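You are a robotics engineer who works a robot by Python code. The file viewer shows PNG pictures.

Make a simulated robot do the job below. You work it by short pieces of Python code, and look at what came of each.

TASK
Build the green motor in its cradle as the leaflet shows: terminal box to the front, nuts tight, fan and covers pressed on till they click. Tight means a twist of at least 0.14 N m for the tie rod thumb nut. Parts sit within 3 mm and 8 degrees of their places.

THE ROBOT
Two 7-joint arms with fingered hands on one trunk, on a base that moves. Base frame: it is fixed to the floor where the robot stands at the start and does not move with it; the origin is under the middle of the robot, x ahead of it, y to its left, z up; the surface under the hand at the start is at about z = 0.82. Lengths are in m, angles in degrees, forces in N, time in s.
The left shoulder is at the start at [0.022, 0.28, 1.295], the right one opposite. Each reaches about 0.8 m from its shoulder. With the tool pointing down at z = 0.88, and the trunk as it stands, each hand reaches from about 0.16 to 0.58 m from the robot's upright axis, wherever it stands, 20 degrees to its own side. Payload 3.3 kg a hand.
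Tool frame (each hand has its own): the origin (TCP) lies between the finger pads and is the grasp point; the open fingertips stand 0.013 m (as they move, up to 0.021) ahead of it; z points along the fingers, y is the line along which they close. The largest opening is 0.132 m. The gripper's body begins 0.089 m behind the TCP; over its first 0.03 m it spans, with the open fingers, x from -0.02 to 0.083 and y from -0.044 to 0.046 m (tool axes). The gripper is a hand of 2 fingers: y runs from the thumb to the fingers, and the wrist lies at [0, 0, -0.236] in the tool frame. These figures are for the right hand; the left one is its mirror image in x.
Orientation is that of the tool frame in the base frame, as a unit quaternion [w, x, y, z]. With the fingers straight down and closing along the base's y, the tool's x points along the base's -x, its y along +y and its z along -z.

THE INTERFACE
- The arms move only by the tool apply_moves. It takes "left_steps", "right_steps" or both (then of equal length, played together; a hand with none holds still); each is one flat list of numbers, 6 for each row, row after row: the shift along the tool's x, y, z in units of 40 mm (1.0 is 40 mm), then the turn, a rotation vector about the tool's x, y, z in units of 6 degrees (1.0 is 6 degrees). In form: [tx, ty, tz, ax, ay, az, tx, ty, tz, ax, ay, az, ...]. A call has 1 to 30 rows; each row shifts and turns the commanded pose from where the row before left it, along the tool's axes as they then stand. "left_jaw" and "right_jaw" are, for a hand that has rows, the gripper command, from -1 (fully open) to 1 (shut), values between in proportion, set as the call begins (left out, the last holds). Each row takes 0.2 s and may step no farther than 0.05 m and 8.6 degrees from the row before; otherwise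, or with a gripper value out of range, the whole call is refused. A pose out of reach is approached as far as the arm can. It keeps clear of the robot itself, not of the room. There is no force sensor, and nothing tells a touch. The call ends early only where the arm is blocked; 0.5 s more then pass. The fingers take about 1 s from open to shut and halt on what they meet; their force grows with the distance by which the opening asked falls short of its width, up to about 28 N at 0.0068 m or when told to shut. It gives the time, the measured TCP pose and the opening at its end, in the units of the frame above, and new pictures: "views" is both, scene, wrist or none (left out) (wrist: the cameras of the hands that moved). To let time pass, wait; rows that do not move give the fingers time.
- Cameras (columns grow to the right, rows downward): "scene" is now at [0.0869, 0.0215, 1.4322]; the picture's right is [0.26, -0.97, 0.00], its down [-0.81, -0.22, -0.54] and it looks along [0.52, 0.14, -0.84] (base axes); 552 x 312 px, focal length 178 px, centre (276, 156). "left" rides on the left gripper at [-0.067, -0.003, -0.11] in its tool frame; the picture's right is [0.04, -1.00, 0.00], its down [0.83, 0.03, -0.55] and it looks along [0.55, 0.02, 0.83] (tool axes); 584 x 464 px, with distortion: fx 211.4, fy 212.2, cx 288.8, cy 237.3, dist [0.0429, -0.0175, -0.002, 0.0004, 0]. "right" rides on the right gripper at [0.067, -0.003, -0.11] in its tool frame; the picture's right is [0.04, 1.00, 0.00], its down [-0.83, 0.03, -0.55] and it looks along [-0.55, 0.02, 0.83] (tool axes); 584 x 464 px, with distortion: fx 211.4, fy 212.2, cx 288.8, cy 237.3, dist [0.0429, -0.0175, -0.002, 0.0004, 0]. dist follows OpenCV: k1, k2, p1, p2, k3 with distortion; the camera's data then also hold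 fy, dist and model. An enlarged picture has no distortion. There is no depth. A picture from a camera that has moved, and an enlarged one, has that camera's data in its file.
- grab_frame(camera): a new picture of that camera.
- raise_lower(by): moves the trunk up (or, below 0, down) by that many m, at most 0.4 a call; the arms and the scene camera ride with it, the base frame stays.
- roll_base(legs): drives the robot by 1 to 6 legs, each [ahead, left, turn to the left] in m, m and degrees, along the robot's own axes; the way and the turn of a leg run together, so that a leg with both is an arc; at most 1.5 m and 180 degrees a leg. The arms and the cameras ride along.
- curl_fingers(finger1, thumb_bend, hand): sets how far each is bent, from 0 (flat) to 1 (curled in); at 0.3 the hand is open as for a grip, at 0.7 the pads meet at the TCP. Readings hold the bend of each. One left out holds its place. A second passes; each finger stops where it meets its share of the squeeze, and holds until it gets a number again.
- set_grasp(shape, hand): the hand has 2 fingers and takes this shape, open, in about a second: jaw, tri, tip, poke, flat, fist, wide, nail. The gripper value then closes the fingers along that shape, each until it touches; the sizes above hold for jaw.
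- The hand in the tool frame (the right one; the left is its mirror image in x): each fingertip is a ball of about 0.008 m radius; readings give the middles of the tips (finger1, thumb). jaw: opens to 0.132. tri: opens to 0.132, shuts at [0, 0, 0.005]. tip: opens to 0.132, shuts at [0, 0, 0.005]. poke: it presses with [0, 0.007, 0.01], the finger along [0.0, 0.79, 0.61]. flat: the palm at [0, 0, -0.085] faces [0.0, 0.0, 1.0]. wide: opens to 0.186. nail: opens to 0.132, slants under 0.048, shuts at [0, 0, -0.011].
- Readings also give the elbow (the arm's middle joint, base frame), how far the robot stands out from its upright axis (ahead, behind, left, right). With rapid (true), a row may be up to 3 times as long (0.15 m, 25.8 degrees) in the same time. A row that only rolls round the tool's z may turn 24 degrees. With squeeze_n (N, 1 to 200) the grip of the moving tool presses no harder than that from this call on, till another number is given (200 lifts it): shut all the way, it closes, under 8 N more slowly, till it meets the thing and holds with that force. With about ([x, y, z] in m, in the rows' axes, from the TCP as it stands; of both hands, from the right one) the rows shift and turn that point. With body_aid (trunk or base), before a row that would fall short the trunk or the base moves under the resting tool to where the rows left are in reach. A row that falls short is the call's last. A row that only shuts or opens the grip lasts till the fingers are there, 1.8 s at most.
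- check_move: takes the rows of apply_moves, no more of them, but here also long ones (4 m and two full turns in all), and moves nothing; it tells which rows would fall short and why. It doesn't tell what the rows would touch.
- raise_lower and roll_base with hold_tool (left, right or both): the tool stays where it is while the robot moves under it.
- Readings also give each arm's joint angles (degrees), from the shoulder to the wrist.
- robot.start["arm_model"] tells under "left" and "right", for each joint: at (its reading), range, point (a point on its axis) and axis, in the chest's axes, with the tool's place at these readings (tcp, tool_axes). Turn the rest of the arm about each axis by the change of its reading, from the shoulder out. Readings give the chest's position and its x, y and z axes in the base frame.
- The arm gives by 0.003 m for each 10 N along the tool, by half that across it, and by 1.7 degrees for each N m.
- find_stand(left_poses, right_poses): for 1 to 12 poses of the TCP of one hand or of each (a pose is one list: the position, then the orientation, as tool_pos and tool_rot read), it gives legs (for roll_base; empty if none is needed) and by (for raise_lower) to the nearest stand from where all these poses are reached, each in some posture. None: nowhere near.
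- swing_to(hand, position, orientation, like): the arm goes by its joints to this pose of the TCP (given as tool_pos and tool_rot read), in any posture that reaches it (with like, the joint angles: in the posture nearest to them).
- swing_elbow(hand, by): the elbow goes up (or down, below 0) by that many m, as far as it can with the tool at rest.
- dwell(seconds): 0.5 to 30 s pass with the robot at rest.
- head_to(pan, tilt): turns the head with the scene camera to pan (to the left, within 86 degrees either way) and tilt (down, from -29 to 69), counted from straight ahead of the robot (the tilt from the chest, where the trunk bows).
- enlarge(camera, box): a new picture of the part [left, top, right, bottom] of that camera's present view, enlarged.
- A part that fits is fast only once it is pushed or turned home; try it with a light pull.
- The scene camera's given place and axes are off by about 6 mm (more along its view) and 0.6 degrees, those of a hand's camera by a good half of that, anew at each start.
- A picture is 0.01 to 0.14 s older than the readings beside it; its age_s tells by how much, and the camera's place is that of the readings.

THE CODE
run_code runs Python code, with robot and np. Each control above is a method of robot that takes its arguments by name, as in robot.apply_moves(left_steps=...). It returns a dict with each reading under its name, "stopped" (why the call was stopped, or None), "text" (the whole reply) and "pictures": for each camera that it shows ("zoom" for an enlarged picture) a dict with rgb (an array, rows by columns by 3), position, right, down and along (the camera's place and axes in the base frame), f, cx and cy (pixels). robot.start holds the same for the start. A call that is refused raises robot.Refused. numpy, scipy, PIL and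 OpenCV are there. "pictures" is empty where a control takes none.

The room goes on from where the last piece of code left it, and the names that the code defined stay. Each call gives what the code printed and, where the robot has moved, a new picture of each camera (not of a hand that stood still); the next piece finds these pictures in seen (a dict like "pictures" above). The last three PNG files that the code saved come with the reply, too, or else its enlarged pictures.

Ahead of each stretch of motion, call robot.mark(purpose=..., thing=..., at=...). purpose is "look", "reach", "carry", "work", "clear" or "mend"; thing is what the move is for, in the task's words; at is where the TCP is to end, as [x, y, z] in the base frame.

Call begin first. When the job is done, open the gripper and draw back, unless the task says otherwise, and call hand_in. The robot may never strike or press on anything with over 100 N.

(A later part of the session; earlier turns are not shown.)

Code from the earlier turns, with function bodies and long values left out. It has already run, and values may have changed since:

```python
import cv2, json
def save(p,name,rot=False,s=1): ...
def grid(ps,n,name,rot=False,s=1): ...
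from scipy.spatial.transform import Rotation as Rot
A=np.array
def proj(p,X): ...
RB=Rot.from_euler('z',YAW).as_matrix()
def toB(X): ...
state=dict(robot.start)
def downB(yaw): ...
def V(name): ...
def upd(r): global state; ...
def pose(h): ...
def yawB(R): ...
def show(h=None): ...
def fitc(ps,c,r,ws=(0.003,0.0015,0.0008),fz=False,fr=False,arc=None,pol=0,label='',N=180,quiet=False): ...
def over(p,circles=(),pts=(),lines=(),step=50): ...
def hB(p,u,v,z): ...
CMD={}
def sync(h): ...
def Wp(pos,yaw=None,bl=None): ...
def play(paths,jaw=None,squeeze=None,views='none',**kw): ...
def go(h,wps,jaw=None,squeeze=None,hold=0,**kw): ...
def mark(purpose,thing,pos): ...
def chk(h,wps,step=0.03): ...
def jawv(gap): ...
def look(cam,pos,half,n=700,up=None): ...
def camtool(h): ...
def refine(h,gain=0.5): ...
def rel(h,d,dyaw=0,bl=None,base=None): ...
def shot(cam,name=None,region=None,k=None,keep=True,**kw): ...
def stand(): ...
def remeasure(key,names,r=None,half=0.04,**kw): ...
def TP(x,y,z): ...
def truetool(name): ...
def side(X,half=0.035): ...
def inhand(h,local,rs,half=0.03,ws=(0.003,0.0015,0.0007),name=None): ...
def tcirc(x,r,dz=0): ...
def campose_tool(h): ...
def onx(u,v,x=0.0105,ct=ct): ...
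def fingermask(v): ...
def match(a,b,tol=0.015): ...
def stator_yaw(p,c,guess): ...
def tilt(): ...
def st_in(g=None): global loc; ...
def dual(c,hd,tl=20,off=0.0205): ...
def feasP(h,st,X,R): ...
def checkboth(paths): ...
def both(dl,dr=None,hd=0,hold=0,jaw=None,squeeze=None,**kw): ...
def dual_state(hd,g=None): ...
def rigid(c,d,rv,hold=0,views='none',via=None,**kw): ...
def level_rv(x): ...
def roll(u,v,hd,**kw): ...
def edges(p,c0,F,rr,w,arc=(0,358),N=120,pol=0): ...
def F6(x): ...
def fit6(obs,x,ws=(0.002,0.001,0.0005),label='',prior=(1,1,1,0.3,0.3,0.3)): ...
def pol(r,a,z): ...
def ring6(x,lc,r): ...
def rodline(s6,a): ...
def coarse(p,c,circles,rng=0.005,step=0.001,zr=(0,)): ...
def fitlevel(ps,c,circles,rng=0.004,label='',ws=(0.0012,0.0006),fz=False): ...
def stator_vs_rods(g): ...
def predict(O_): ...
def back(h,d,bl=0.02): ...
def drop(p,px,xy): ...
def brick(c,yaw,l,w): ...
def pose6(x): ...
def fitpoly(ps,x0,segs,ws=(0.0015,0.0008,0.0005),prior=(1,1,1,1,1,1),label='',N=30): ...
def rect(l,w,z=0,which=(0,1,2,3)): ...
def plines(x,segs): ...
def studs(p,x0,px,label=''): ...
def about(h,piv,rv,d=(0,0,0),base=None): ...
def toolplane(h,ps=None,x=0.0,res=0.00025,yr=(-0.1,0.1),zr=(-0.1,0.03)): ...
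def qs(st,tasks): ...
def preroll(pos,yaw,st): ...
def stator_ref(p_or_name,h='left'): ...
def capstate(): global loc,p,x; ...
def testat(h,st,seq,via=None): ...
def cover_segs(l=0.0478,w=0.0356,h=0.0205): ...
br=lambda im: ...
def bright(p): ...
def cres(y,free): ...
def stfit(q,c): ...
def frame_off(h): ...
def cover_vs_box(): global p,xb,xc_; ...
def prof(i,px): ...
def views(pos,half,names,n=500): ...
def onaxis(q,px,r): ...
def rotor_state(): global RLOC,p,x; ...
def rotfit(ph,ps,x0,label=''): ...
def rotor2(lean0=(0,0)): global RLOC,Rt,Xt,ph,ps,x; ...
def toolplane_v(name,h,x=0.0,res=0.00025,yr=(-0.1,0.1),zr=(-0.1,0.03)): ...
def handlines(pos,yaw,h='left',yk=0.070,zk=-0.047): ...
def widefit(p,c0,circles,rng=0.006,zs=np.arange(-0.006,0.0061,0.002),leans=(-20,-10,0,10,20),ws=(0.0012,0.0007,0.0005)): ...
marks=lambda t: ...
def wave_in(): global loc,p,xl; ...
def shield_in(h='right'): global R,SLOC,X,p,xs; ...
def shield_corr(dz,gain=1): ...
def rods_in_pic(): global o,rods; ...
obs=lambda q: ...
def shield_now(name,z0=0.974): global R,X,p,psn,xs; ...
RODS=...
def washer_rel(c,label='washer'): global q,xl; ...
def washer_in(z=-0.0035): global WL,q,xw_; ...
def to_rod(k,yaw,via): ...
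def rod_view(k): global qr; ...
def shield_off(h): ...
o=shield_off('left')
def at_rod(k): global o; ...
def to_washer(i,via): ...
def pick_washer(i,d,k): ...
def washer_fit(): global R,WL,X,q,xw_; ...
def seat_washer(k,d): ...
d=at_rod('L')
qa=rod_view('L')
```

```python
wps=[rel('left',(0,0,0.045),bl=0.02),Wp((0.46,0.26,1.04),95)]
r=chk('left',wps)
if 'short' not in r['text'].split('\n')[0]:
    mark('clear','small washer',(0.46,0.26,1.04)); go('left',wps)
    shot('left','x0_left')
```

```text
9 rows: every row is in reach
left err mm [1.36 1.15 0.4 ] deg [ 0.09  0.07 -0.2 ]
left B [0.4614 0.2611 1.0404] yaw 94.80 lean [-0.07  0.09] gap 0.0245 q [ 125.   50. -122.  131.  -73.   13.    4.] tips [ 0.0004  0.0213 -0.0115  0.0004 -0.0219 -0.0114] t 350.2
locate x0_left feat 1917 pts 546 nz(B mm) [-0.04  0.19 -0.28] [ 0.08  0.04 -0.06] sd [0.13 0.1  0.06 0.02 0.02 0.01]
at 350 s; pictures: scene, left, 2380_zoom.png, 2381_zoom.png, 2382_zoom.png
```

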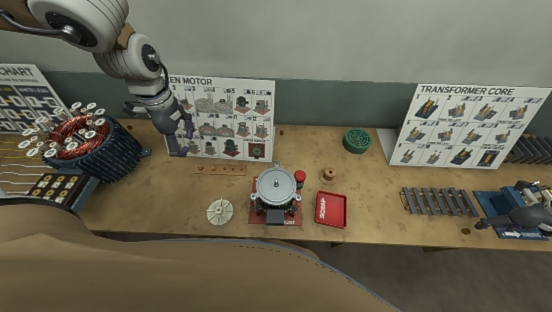

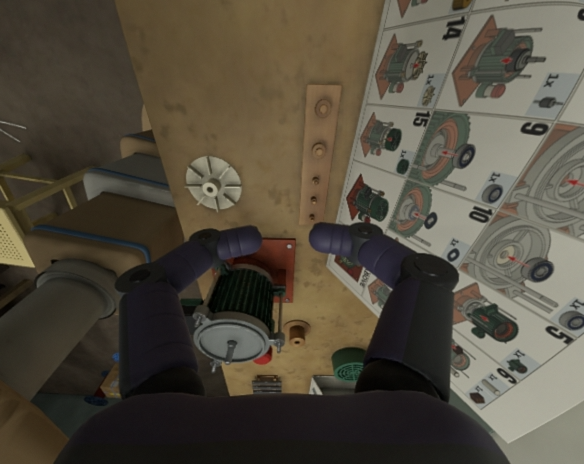

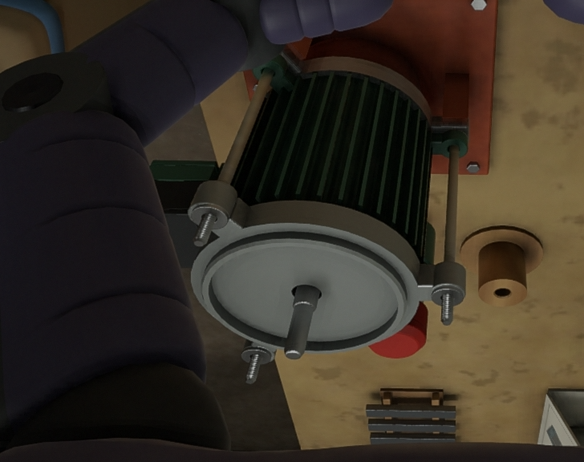

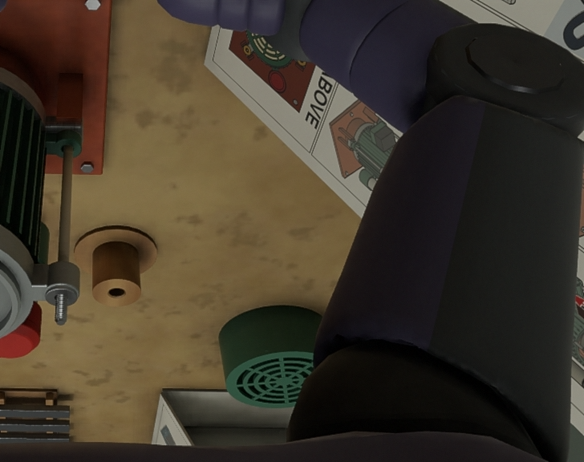

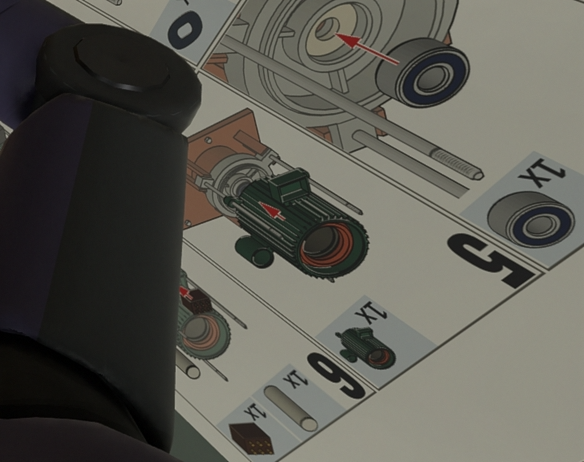

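```python
def leaf(names,v0,v1,s0,s1,res=0.00025):
    ps=sum([V(n) for n in names],[])
    ss=np.arange(s1,s0,-res); vs=np.arange(v1,v0,-res); S_,V_=np.meshgrid(ss,vs,indexing='ij')
    U_=0.548+(V_-0.045)*(0.011/0.42)+S_*np.cos(np.radians(30)); Z_=0.820+S_*0.5
    X=np.stack([U_.ravel(),V_.ravel(),Z_.ravel()],1)@RB.T
    out=np.zeros(S_.shape+(3,),np.uint8); best=np.full(S_.shape,-1.)
    for p in ps:
        uv=proj(p,X).astype(np.float32).reshape(S_.shape+(2,)); h,w=p['rgb'].shape[:2]
        m=np.minimum(np.minimum(uv[...,0],w-1-uv[...,0]),np.minimum(uv[...,1],h-1-uv[...,1])); m=np.where(((X-p['position'])@p['along']>0.01).reshape(S_.shape),m,-2)
        sel=(m>best)&(m>=0); im=cv2.remap(p['rgb'],uv[...,0]-.5,uv[...,1]-.5,cv2.INTER_CUBIC,borderMode=cv2.BORDER_REPLICATE); out[sel]=im[sel]; best[sel]=m[sel]
    return out
save(np.concatenate([leaf(['f0_left'],0.03,0.48,-0.005,0.10),leaf(['x0_left'],0.03,0.48,-0.005,0.10)],0),'a.png')
q=look('right',(0.3309,-0.5964,0.826),0.02,700); save(over(q,[np.r_[0.3309,-0.5964,0.831,0.009],np.r_[0.3309,-0.5964,0.831,0.0032]]),'b.png')
```

```text
at 350 s; pictures: a.png, b.png
```

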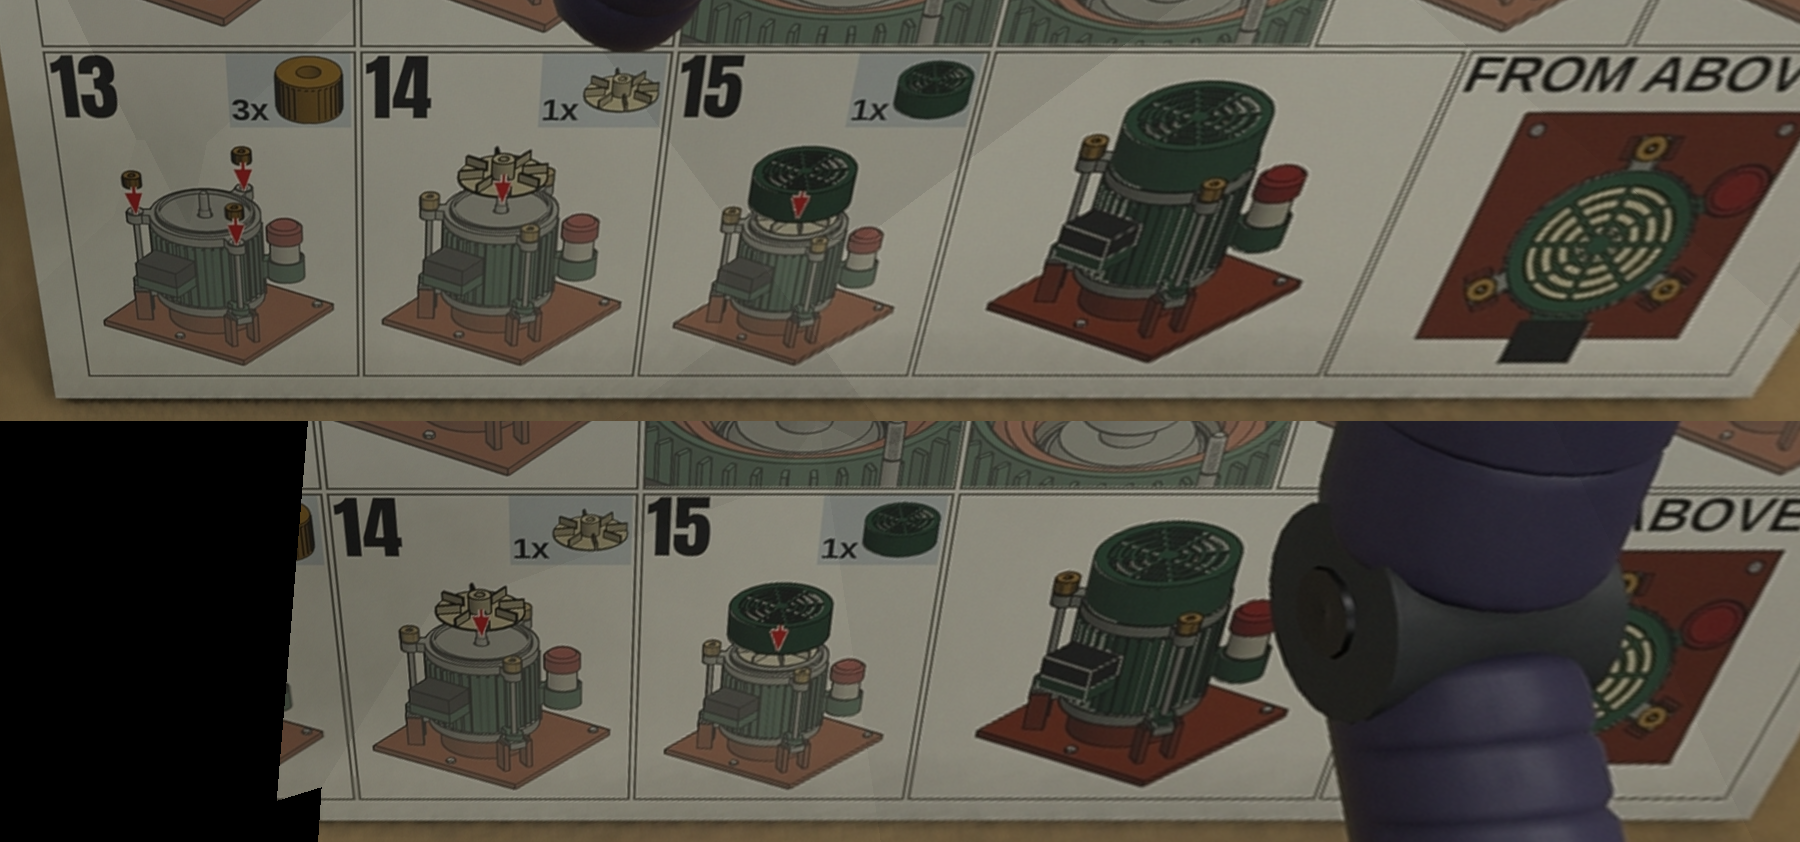

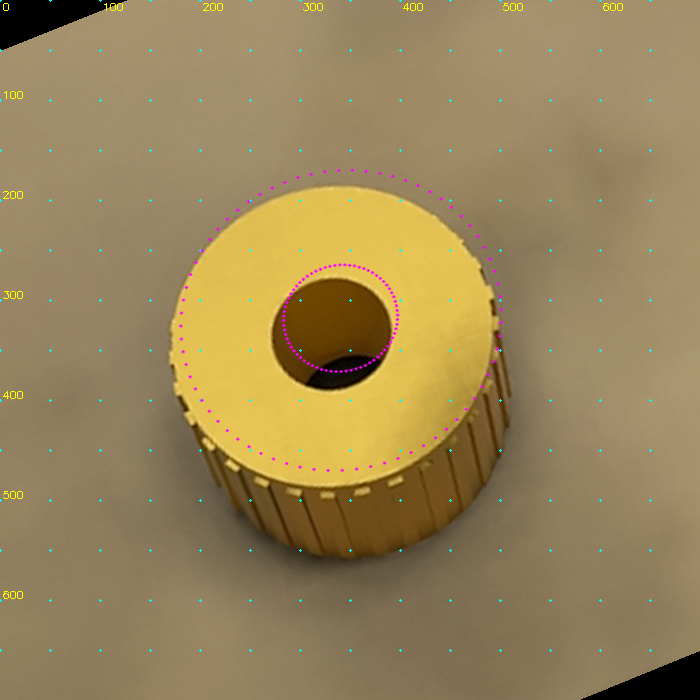

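```python
xi=fitc([q],(0.3302,-0.5958,0.831),0.0033,ws=(0.001,0.0005),fz=True,label='bore')
xo=fitc([q],xi[:3],0.009,ws=(0.0008,0.0004),fz=True,label='rim')
X,R=camtool('right'); print(X,yawB(R),'cmd',toB(CMD['right'][0]),'meas',toB(pose('right')[0]))
# height of the nut from its bottom edge
for zt in (0.830,0.831,0.832):
    x_=fitc([q],hB(q,331,335,zt),0.009,ws=(0.0008,0.0004),fz=True,label='rim %.3f'%zt)
save(over(q,[xi,xo,np.r_[xo[:2],0.818,xo[3]],np.r_[xo[:2],0.818,xi[3]]]),'a.png')
chk('right',[Wp((0.3302,-0.5958,0.832),170),Wp((0.3302,-0.5958,0.90),170),Wp((0.36,-0.3,1.03),220),Wp((0.356,-0.0424,1.03),260),Wp((0.356,-0.0424,0.99),260)])
qs((*stand(),0),[('right','R%d'%y,(0.356,-0.0424,1.0),y) for y in (270,260,180,90,0,-50)])
```

```text
bore c [ 0.3316 -0.5972  0.831 ] dia 0.0067 med 0.01 inl 1.00 n 166
rim c [ 0.3316 -0.5972  0.831 ] dia 0.0180 med 0.01 inl 0.99 n 180
[ 0.3305 -0.6011  0.897 ] 178.159014695299 cmd [ 0.3309 -0.5964  0.9   ] meas [ 0.3288 -0.6011  0.8978]
rim 0.830 c [ 0.3312 -0.5972  0.83  ] dia 0.0181 med 0.01 inl 0.99 n 180
rim 0.831 c [ 0.3316 -0.5972  0.831 ] dia 0.0180 med 0.01 inl 0.99 n 180
rim 0.832 c [ 0.332  -0.5972  0.832 ] dia 0.0179 med 0.01 inl 0.99 n 180
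26 rows: every row is in reach
(np.float64(0.09873528750540143), np.float64(0.013671612970886735), -12.3, 0)
    right  R270      e   0 [ 120.  -16. -115.  106.  -51.   18. -161.]
    right  R260      e   0 [ 119.  -16. -114.  106.  -53.   17. -151.]
    right  R180      e   0 [ 124.  -18. -120.  107.  -43.   20.  -68.]
    right  R90       e   0 [ 130.  -21. -125.  107.  -33.   21.   25.]
    right  R0        e   0 [ 119.  -16. -114.  106.  -53.   17.  109.]
    right  R-50      e   0 [ 112.  -13. -107.  104.  -64.   14.  155.]
at 350 s; pictures: scene, a.png
```

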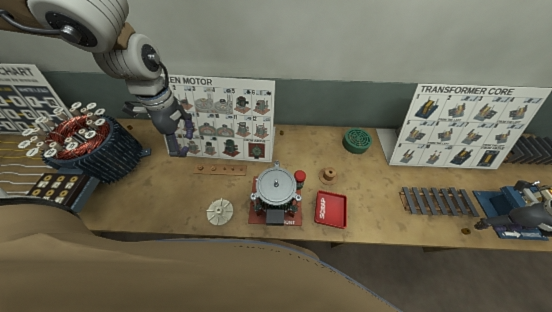

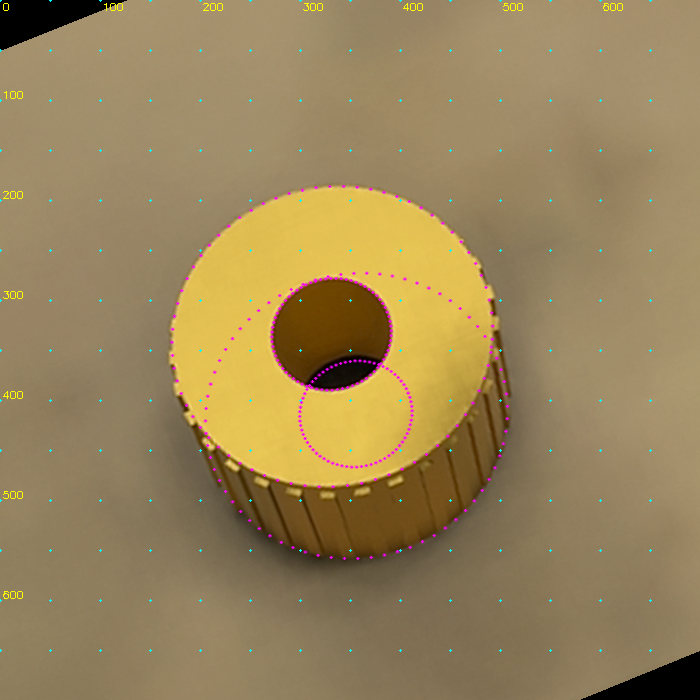

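```python
NC=[(0.009,0),(0.00335,0)]
def nut_rel(h,c,label='nut'):
    global q,xn
    X,R=camtool(h); q=look(h,c,0.018,600); xn=fitlevel([q],A(c),NC,rng=0.004,label=label,ws=(0.001,0.0005,0.0003)); d=xn[:3]-X
    print('   nut top - TCP',d,'tool',R.T@RB@d,'tips',np.round(state[h+'_fingertips'],4).tolist()); return d
mark('reach','thumb nut',(0.331,-0.597,0.832))
go('right',[Wp((0.331,-0.597,0.839),172)],vmax=0.025,acc=0.01,vend=0.005)
d=nut_rel('right',(0.3316,-0.5972,0.831)); save(over(q,[np.r_[xn[:3],0.009],np.r_[xn[:3],0.00335]]),'a.png')
```

```text
right err mm [-0.11 -3.99 -2.  ] deg [0.14 0.09 0.32]
right B [ 0.3309 -0.601   0.837 ] yaw 172.32 lean [-0.09  0.13] gap 0.0334 q [  88.   57. -134.   67.  -46.   16. -168.] tips [ 0.0002  0.0245  0.0057 -0.0001 -0.025   0.0047] t 351.6
nut c [ 0.3312 -0.5972  0.8304] lean,yaw [ 0. -0. -0.] med 0.01 inl 1.00 n 240
   nut top - TCP [ 0.0007  0.0044 -0.0062] tool [ 0.0001 -0.0045  0.0062] tips [[0.0002, 0.0245, 0.0057], [-0.0001, -0.025, 0.0047]]
at 352 s; pictures: scene, right, a.png
```

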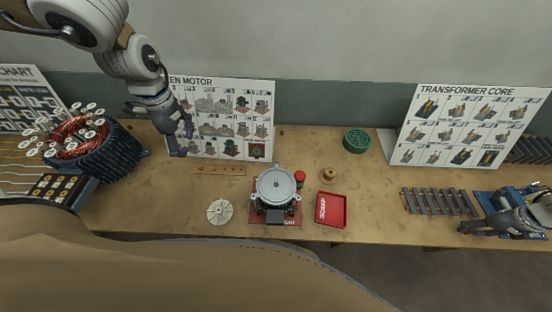

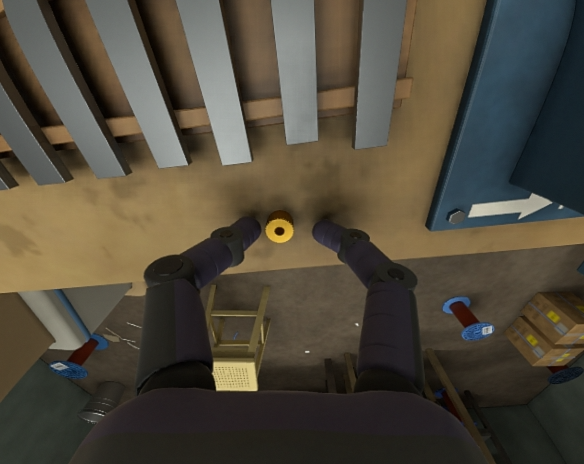

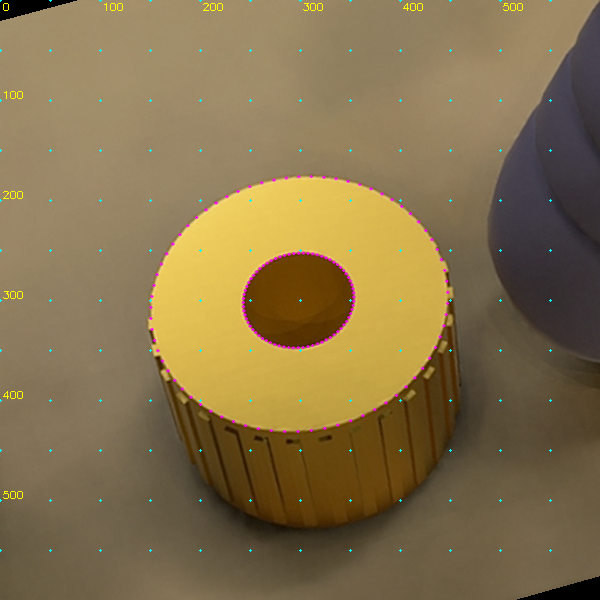

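```python
def nut_hand(h,z=0.0015,lean=True):
    """nut in the grip: top centre and lean"""
    global q,xn,NL
    X,R=camtool(h); t=A(state[h+'_fingertips']); c=X+toB(R@A([0,t[:,1].mean(),z])); q=look(h,c,0.017,700)
    c=coarse(q,c,NC,rng=0.003,step=0.0005)
    xn=fit6([(q,(0,0,0),0.009),(q,(0,0,0),0.00335)],np.r_[c,0,0,0],ws=(0.001,0.0005,0.0003),label='nut',prior=(1,1,1,1,1,1e-6) if lean else (1,1,1,1e-6,1e-6,1e-6))
    NL=R.T@RB@(xn[:3]-X); print('   in tool',NL,'gap',state[h+'_finger_gap']); return xn
def nut_lines(x):
    F=F6(x); th=np.linspace(0,2*np.pi,73); e=np.stack([np.cos(th),np.sin(th),0*th],1)
    return [x[:3]+(r_*e+[0,0,dz])@F.T for r_,dz in ((0.009,0),(0.00335,0),(0.009,-0.0128))]
go('right',[rel('right',(d[0],d[1],d[2]+0.0015))],vmax=0.004,acc=0.004)
d=nut_rel('right',xn[:3]); e=d+[0,0,0.0015]; print('residual',e)
if np.abs(e).max()<0.002:
    play({'right':[rel('right',e*0.8)]*5},jaw={'right':1},squeeze=200)
    print(state['right_finger_gap'])
    if 0.013<state['right_finger_gap']<0.020:
        mark('carry','thumb nut',(0.356,-0.0424,1.0))
        go('right',[rel('right',(0,0,0.012))],vmax=0.005,acc=0.004)
        nut_hand('right'); save(over(q,lines=nut_lines(xn)),'a.png')
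```

```text
right err mm [-1.78 -3.71  0.58] deg [-0.09  0.14  0.21]
right B [ 0.3299 -0.5963  0.8349] yaw 172.21 lean [-0.13 -0.09] gap 0.0349 q [  88.   57. -134.   68.  -46.   14. -168.] tips [-0.0005  0.0263  0.0053 -0.0001 -0.025   0.0047] t 352.5
nut c [ 0.3304 -0.5961  0.8309] lean,yaw [ 0.  0. -0.] med 0.01 inl 1.00 n 240
   nut top - TCP [ 0.0007 -0.0004 -0.0036] tool [0.0008 0.0003 0.0036] tips [[-0.0005, 0.0263, 0.0053], [-0.0001, -0.025, 0.0047]]
residual [ 0.0007 -0.0004 -0.0021]
at 352 s; pictures: scene, right, 2397_zoom.png
```

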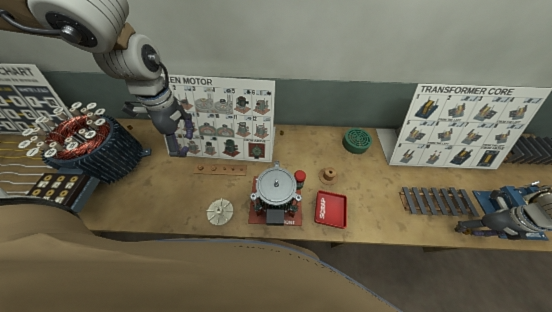

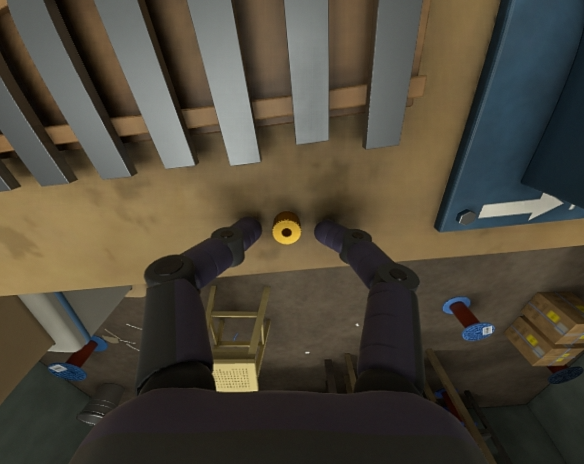

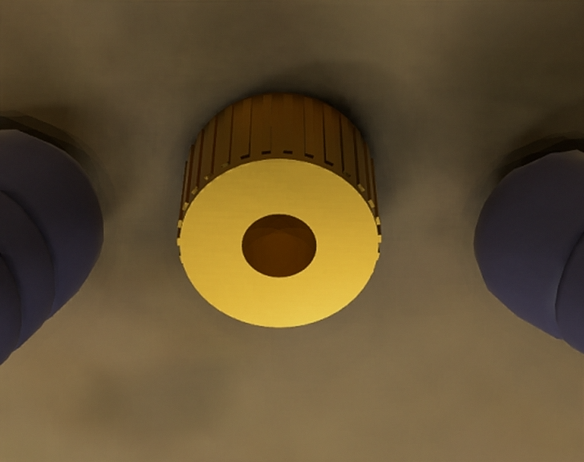

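```python
play({'right':[rel('right',e*[0.8,0.8,0.9])]*5},jaw={'right':1},squeeze=200)
nut_hand('right'); save(over(q,lines=nut_lines(xn)),'a.png')
```

```text
right err mm [ 1.12 -2.07  1.01] deg [0.36 0.04 0.44]
right B [ 0.3333 -0.5949  0.8334] yaw 172.44 lean [-0.05  0.36] gap 0.0141 q [  88.   57. -134.   67.  -46.   16. -168.] tips [ 0.0002  0.0161  0.005   0.0004 -0.0131  0.0044] t 354.0
nut c [ 0.3302 -0.5968  0.8309] lean,yaw [-0.32 -0.79  0.  ] med 0.01 inl 1.00 n 219
   in tool [-0.0017  0.0017  0.0034] gap 0.0141
at 354 s; pictures: scene, right, a.png
```

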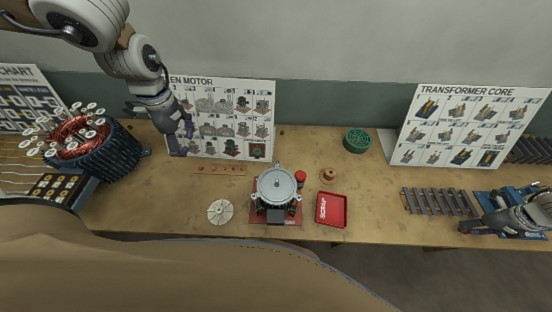

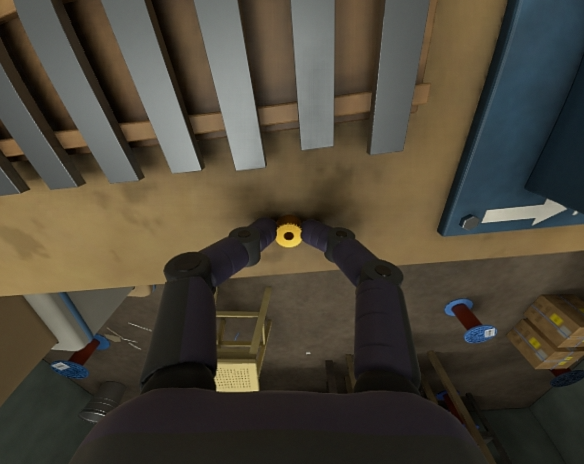

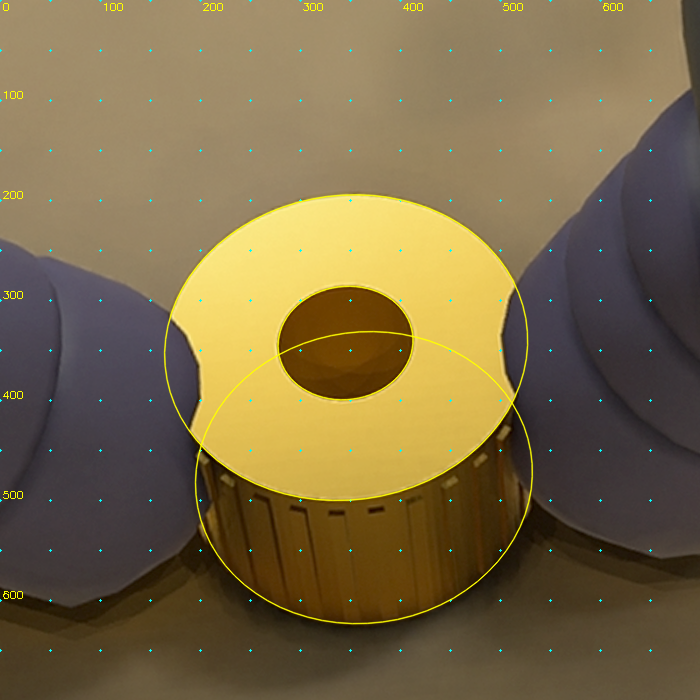

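```python
mark('carry','thumb nut',(0.356,-0.0424,1.0))
go('right',[rel('right',(0,0,0.016))],vmax=0.006,acc=0.004)
nut_hand('right'); save(over(q,lines=nut_lines(xn)),'a.png')
```

```text
right err mm [-1.18 -4.87 -3.29] deg [0.16 0.2  0.32]
right B [ 0.331  -0.5977  0.8451] yaw 172.32 lean [-0.2   0.16] gap 0.0158 q [  90.   58. -134.   70.  -48.   14. -168.] tips [-0.0002  0.015   0.0036  0.0002 -0.0124  0.003 ] t 355.2
nut c [ 0.3291 -0.5976  0.8438] lean,yaw [-0.77 -1.48 -0.  ] med 0.00 inl 1.00 n 205
   in tool [-0.0016  0.0022  0.002 ] gap 0.0158
at 355 s; pictures: scene, right, a.png
```

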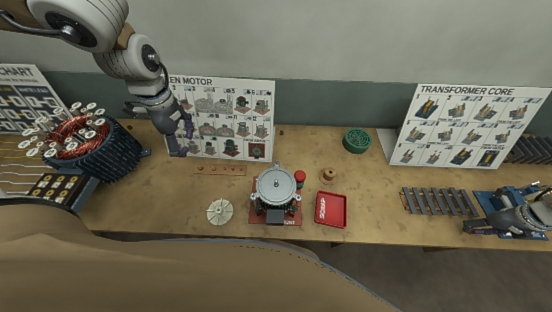

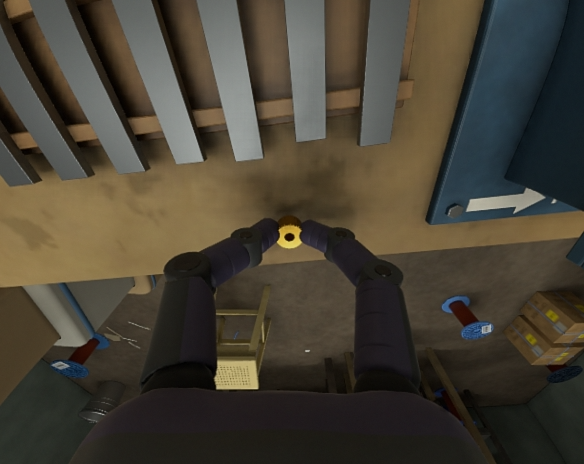

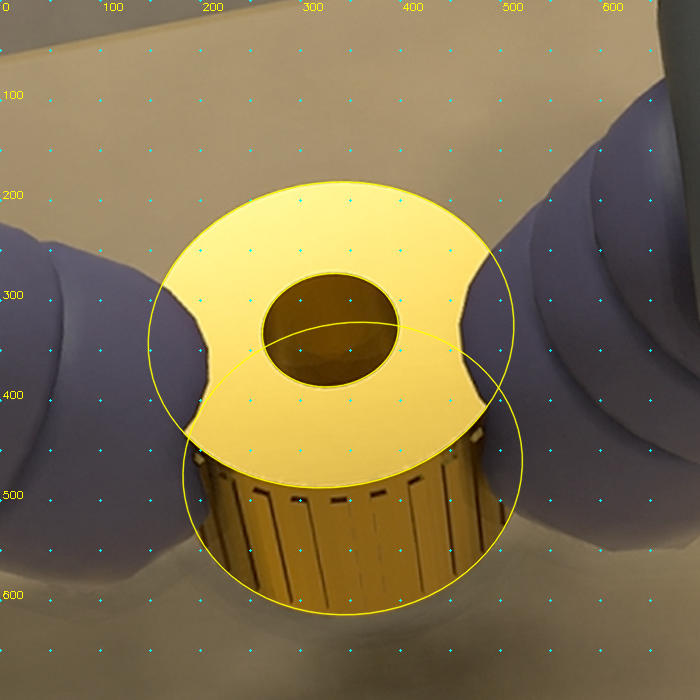

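```python
Rn=downB(262); off=toB(Rn@NL); tg=RODS['R'][:2]-off[:2]; X0=toB(CMD['right'][0])
wps=[Wp((X0[0],X0[1]+0.01,0.93),None,0.04),Wp((0.355,-0.25,1.035),235,0.06),Wp((*tg,1.04),262,0.015),Wp((*tg,1.012),262)]
r=chk('right',wps)
def nut_at(h,k):
    global o,qr
    nut_hand(h); o=shield_off(h); bot=xn[:3]+F6(xn)@[0,0,-0.0128]; d=RODS[k]+o-bot; print('rod tip - nut bottom',d)
    qr=look(h,RODS[k]+[0,0,0.004],0.024,800)
    save(over(qr,[np.r_[RODS[k]+o,0.002],np.r_[RODS[k][:2]+o[:2],0.9735+o[2],0.00775],np.r_[RODS[k][:2]+o[:2],0.9735+o[2],0.003]],lines=nut_lines(xn)),'a.png'); return d
if 'short' not in r['text'].split('\n')[0]:
    go('right',wps,vend=0.006,acc=0.012); d=nut_at('right','R')
```

```text
23 rows: every row is in reach
right err mm [-1.73 -5.18  0.6 ] deg [ 0.    0.   -0.25]
right B [ 0.3523 -0.0457  1.0126] yaw -98.25 lean [0. 0.] gap 0.0157 q [ 113.  -11. -105.  108.  -65.   15. -155.] tips [ 0.0004  0.0142  0.0046  0.0002 -0.0124  0.003 ] t 360.3
nut c [ 0.3549 -0.0481  1.0108] lean,yaw [ 1.06 -0.75 -0.  ] med 0.00 inl 1.00 n 202
   in tool [-0.0013  0.0019  0.002 ] gap 0.0157
  shield c [0.3901 0.0185 0.9723] lean,yaw [ 0.  0. -0.] med 0.04 inl 0.96 n 275
rod tip - nut bottom [ 0.0021  0.0051 -0.0115]
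at 360 s; pictures: scene, right, a.png
```

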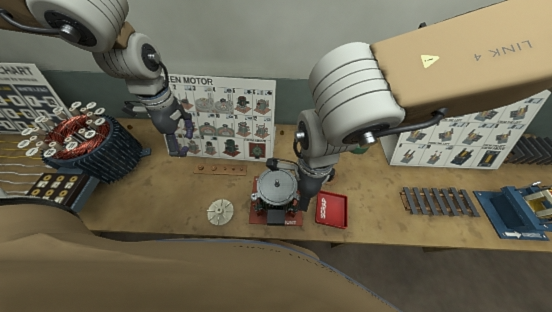

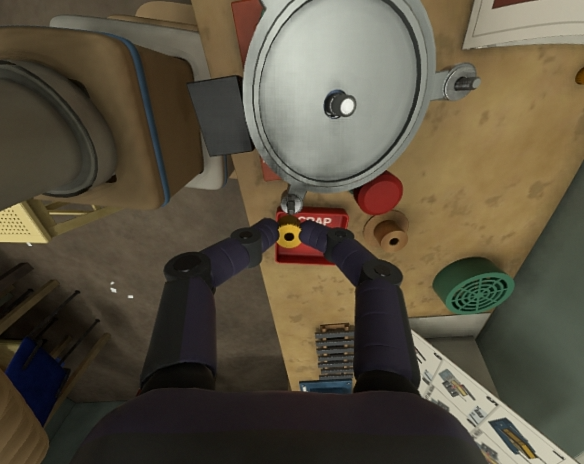

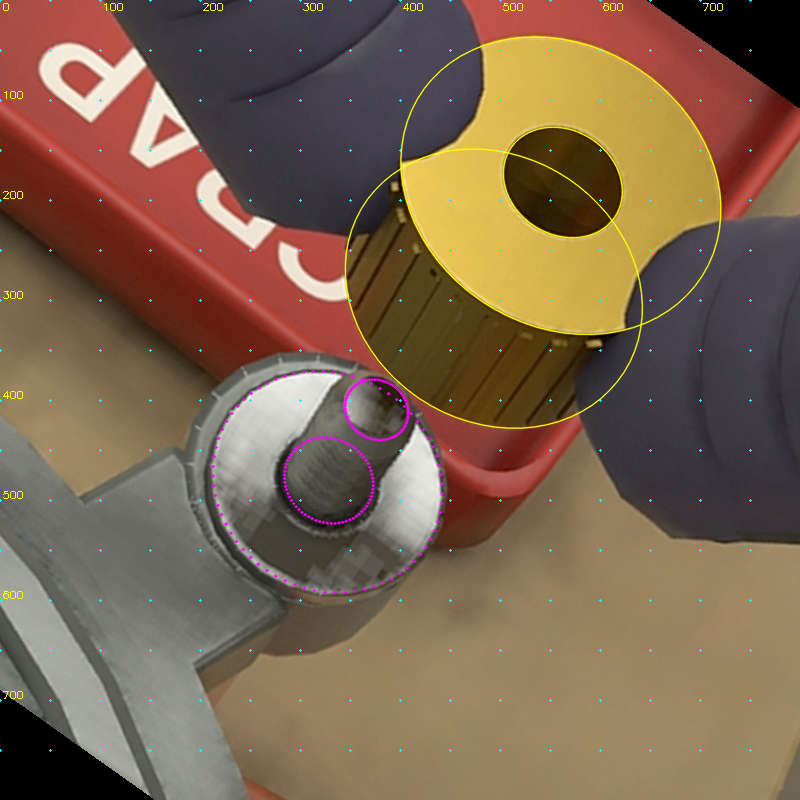

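```python
refine('right',1.0)
go('right',[rel('right',(d[0],d[1],d[2]+0.002))],vmax=0.004,acc=0.004); d=nut_at('right','R')
```

```text
right err mm [ 1.1   0.47 -0.75] deg [-0.03  0.07 -0.09]
right B [ 0.3559 -0.0406  1.0024] yaw -98.25 lean [-0.1  -0.06] gap 0.0157 q [ 111.  -12. -107.  106.  -64.   14. -156.] tips [ 0.0004  0.0142  0.0046  0.0002 -0.0124  0.003 ] t 361.3
nut c [ 0.3578 -0.0407  1.0003] lean,yaw [ 1.16 -0.95  0.  ] med 0.00 inl 1.00 n 202
   in tool [-0.0013  0.0019  0.002 ] gap 0.0157
  shield c [0.39   0.0203 0.9718] lean,yaw [ 0.  0. -0.] med 0.04 inl 1.00 n 278
rod tip - nut bottom [-0.0009 -0.0006 -0.0016]
at 361 s; pictures: scene, right, a.png
```

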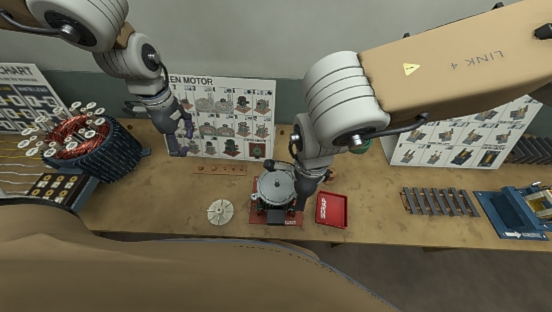

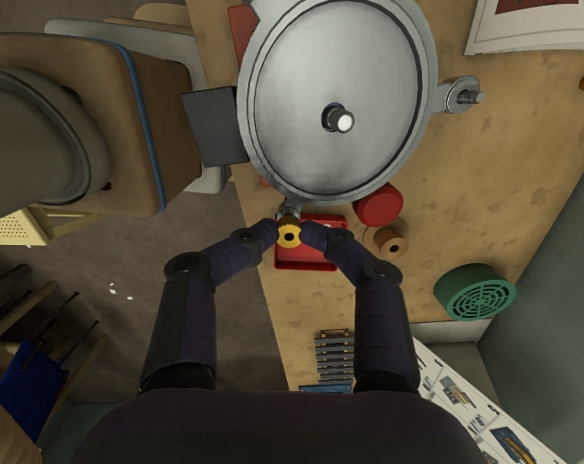

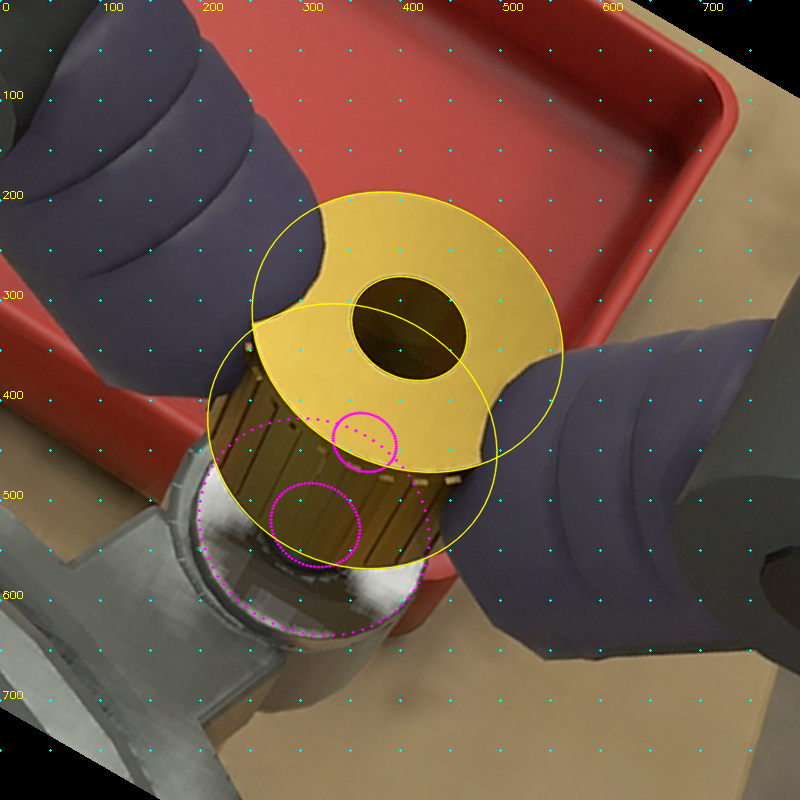

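```python
play({'right':[rel('right',(d[0]*0.9,d[1]*0.9,-z_)) for z_ in (0.0002,0.001,0.0025,0.004,0.0055,0.0066)]})
d=nut_at('right','R'); print('nut top',xn[2]-o[2])
```

```text
right err mm [ 0.76  2.09 -0.95] deg [-0.03  0.07 -0.09]
right B [ 0.3548 -0.0395  0.9956] yaw -98.25 lean [-0.1  -0.06] gap 0.0157 q [ 111.  -12. -107.  106.  -64.   13. -156.] tips [ 0.0004  0.0142  0.0046  0.0002 -0.0124  0.003 ] t 362.6
nut c [ 0.3572 -0.0437  0.9935] lean,yaw [ 1.1  -0.82  0.  ] med 0.00 inl 1.00 n 202
   in tool [-0.0013  0.0019  0.002 ] gap 0.0157
  shield c [0.3902 0.0176 0.9715] lean,yaw [ 0.  0. -0.] med 0.04 inl 0.98 n 277
rod tip - nut bottom [-0.0002 -0.0003  0.005 ]
nut top 0.9937837553861039
at 363 s; pictures: scene, right, a.png
```

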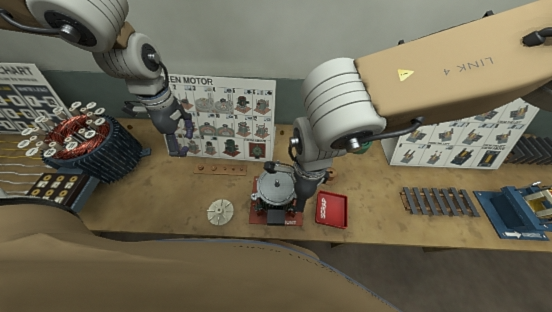

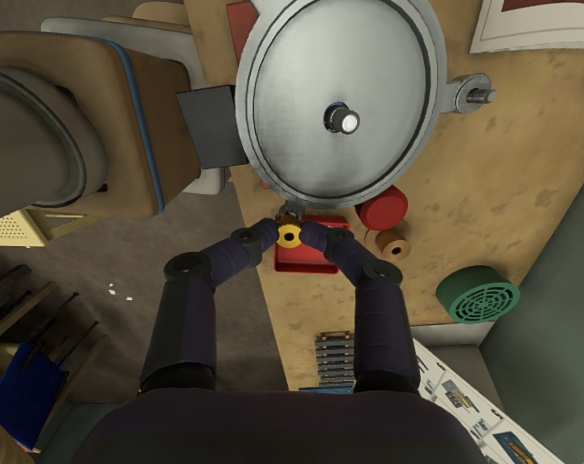

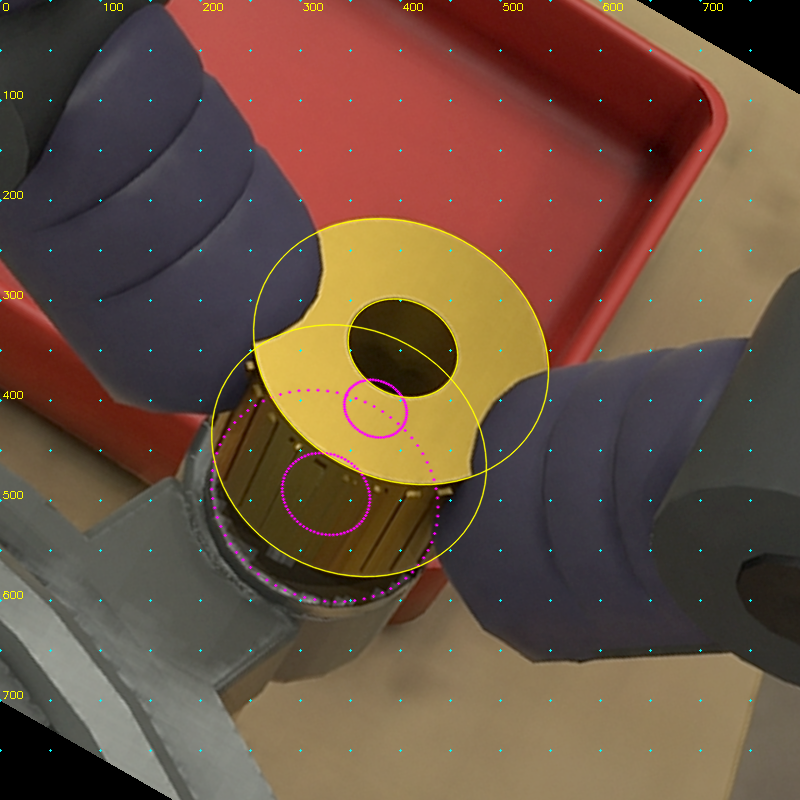

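```python
play({'right':[rel('right',(d[0],d[1],-z_)) for z_ in (0.001,0.0025,0.004,0.005)]})
d=nut_at('right','R'); print('nut top',xn[2]-o[2])
```

```text
right err mm [ 0.78 -0.02  0.25] deg [ 0.03 -0.02 -0.09]
right B [ 0.3546 -0.042   0.9918] yaw -98.25 lean [0. 0.] gap 0.0153 q [ 110.  -12. -108.  106.  -64.   12. -156.] tips [ 0.0004  0.0142  0.0046  0.0002 -0.0124  0.003 ] t 363.6
nut c [ 0.355  -0.0415  0.9897] lean,yaw [0.04 0.07 0.  ] med 0.01 inl 1.00 n 195
   in tool [-0.0013  0.0017  0.0018] gap 0.0153
  shield c [0.3883 0.02   0.9713] lean,yaw [-0.  0.  0.] med 0.04 inl 0.99 n 271
rod tip - nut bottom [0.     0.0002 0.0086]
nut top 0.9902079316935349
at 364 s; pictures: scene, right, a.png
```

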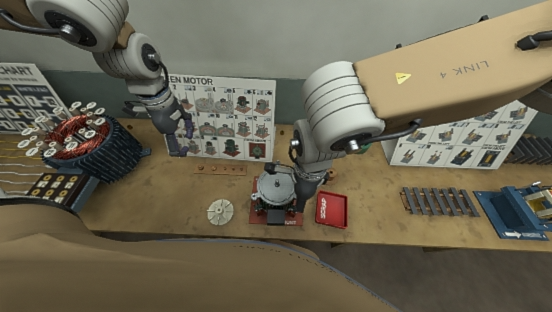

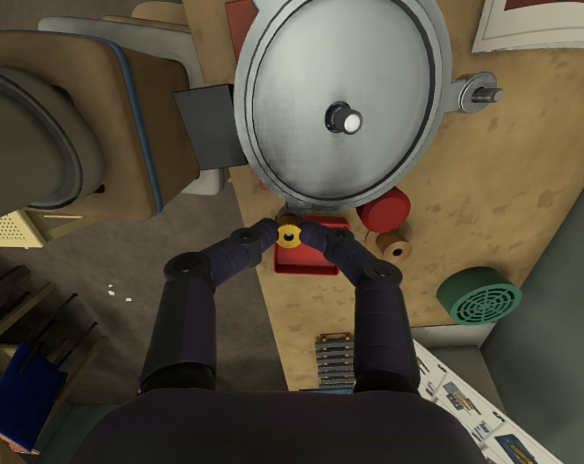

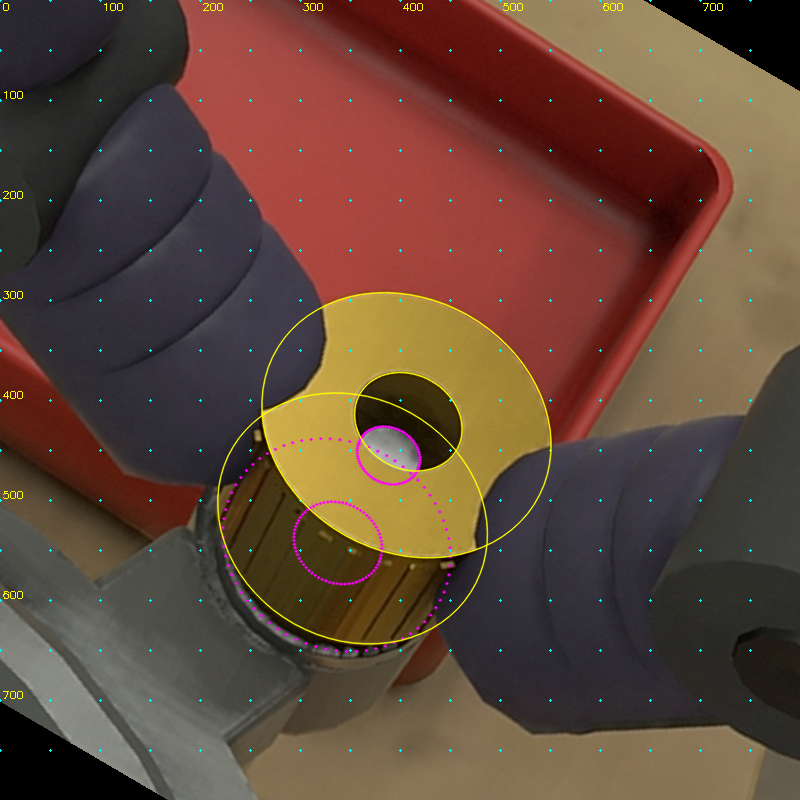

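```python
def twist(h,deg,piv=None,top=15,acc=5,jaw=None):
    """clockwise seen from above (deg>0): pure roll round the tool's z through the pivot"""
    piv=A(NL if piv is None else piv,float)*[1,1,0]
    for N in range(1,31):
        j=np.arange(N); v=np.minimum(np.minimum(top,acc*(j+1)),acc*(N-j)).astype(float)
        if v.sum()>=abs(deg): break
    v*=deg/v.sum(); assert abs(v).max()<=23.9
    rows=np.zeros((N,6)); rows[:,5]=v/6
    kw={h+'_steps':[float(a) for a in rows.ravel()]}
    if jaw is not None: kw[h+'_jaw']=float(jaw)
    r=upd(robot.apply_moves(about=[float(a) for a in piv],views='none',**kw))
    X,R=CMD[h]; Rn=R@Rot.from_euler('z',deg,degrees=True).as_matrix(); CMD[h]=(X+R@piv-Rn@piv,Rn)
    if r['stopped']: print(r['text']); sync(h)
    X,R=pose(h); print(h,'err mm',np.round(toB(X-CMD[h][0])*1e3,2),'deg',np.round(np.degrees(toB(Rot.from_matrix(R@CMD[h][1].T).as_rotvec())),2)); show(h)
NUTV=[]
def nut_view(h):
    """nut as seen in the tool frame, for slip checks"""
    X,R=camtool(h); c=X+toB(R@A([NL[0],NL[1],NL[2]+0.004])); v=look(h,c,0.014,600,up=R@A([-1,0,-1.]) if h=='right' else R@A([1,0,-1.])); NUTV.append(v); return v
nut_view('right')
mark('work','thumb nut',(0.356,-0.0424,0.989))
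twist('right',150)
d=nut_at('right','R'); print('nut top',xn[2]-o[2]); nut_view('right'); grid([v['rgb'] for v in NUTV[-2:]],2,'b.png')
```

```text
right err mm [ 0.44  1.05 -1.65] deg [0.27 0.07 0.03]
right B [ 0.3578 -0.0429  0.9899] yaw 111.87 lean [-0.1   0.24] gap 0.0154 q [ 106.  -11. -105.  104.  -68.   11.   -8.] tips [ 0.0004  0.0142  0.0046  0.0002 -0.0124  0.003 ] t 366.4
nut c [ 0.3551 -0.0438  0.9901] lean,yaw [ 0.46 -0.08  0.  ] med 0.01 inl 1.00 n 195
   in tool [-0.0015  0.0017  0.0016] gap 0.0154
  shield c [0.3883 0.0177 0.9724] lean,yaw [-0. -0. -0.] med 0.07 inl 0.75 n 262
rod tip - nut bottom [-0.      0.0001  0.0092]
nut top 0.9895514805873805
at 366 s; pictures: scene, right, a.png, b.png
```

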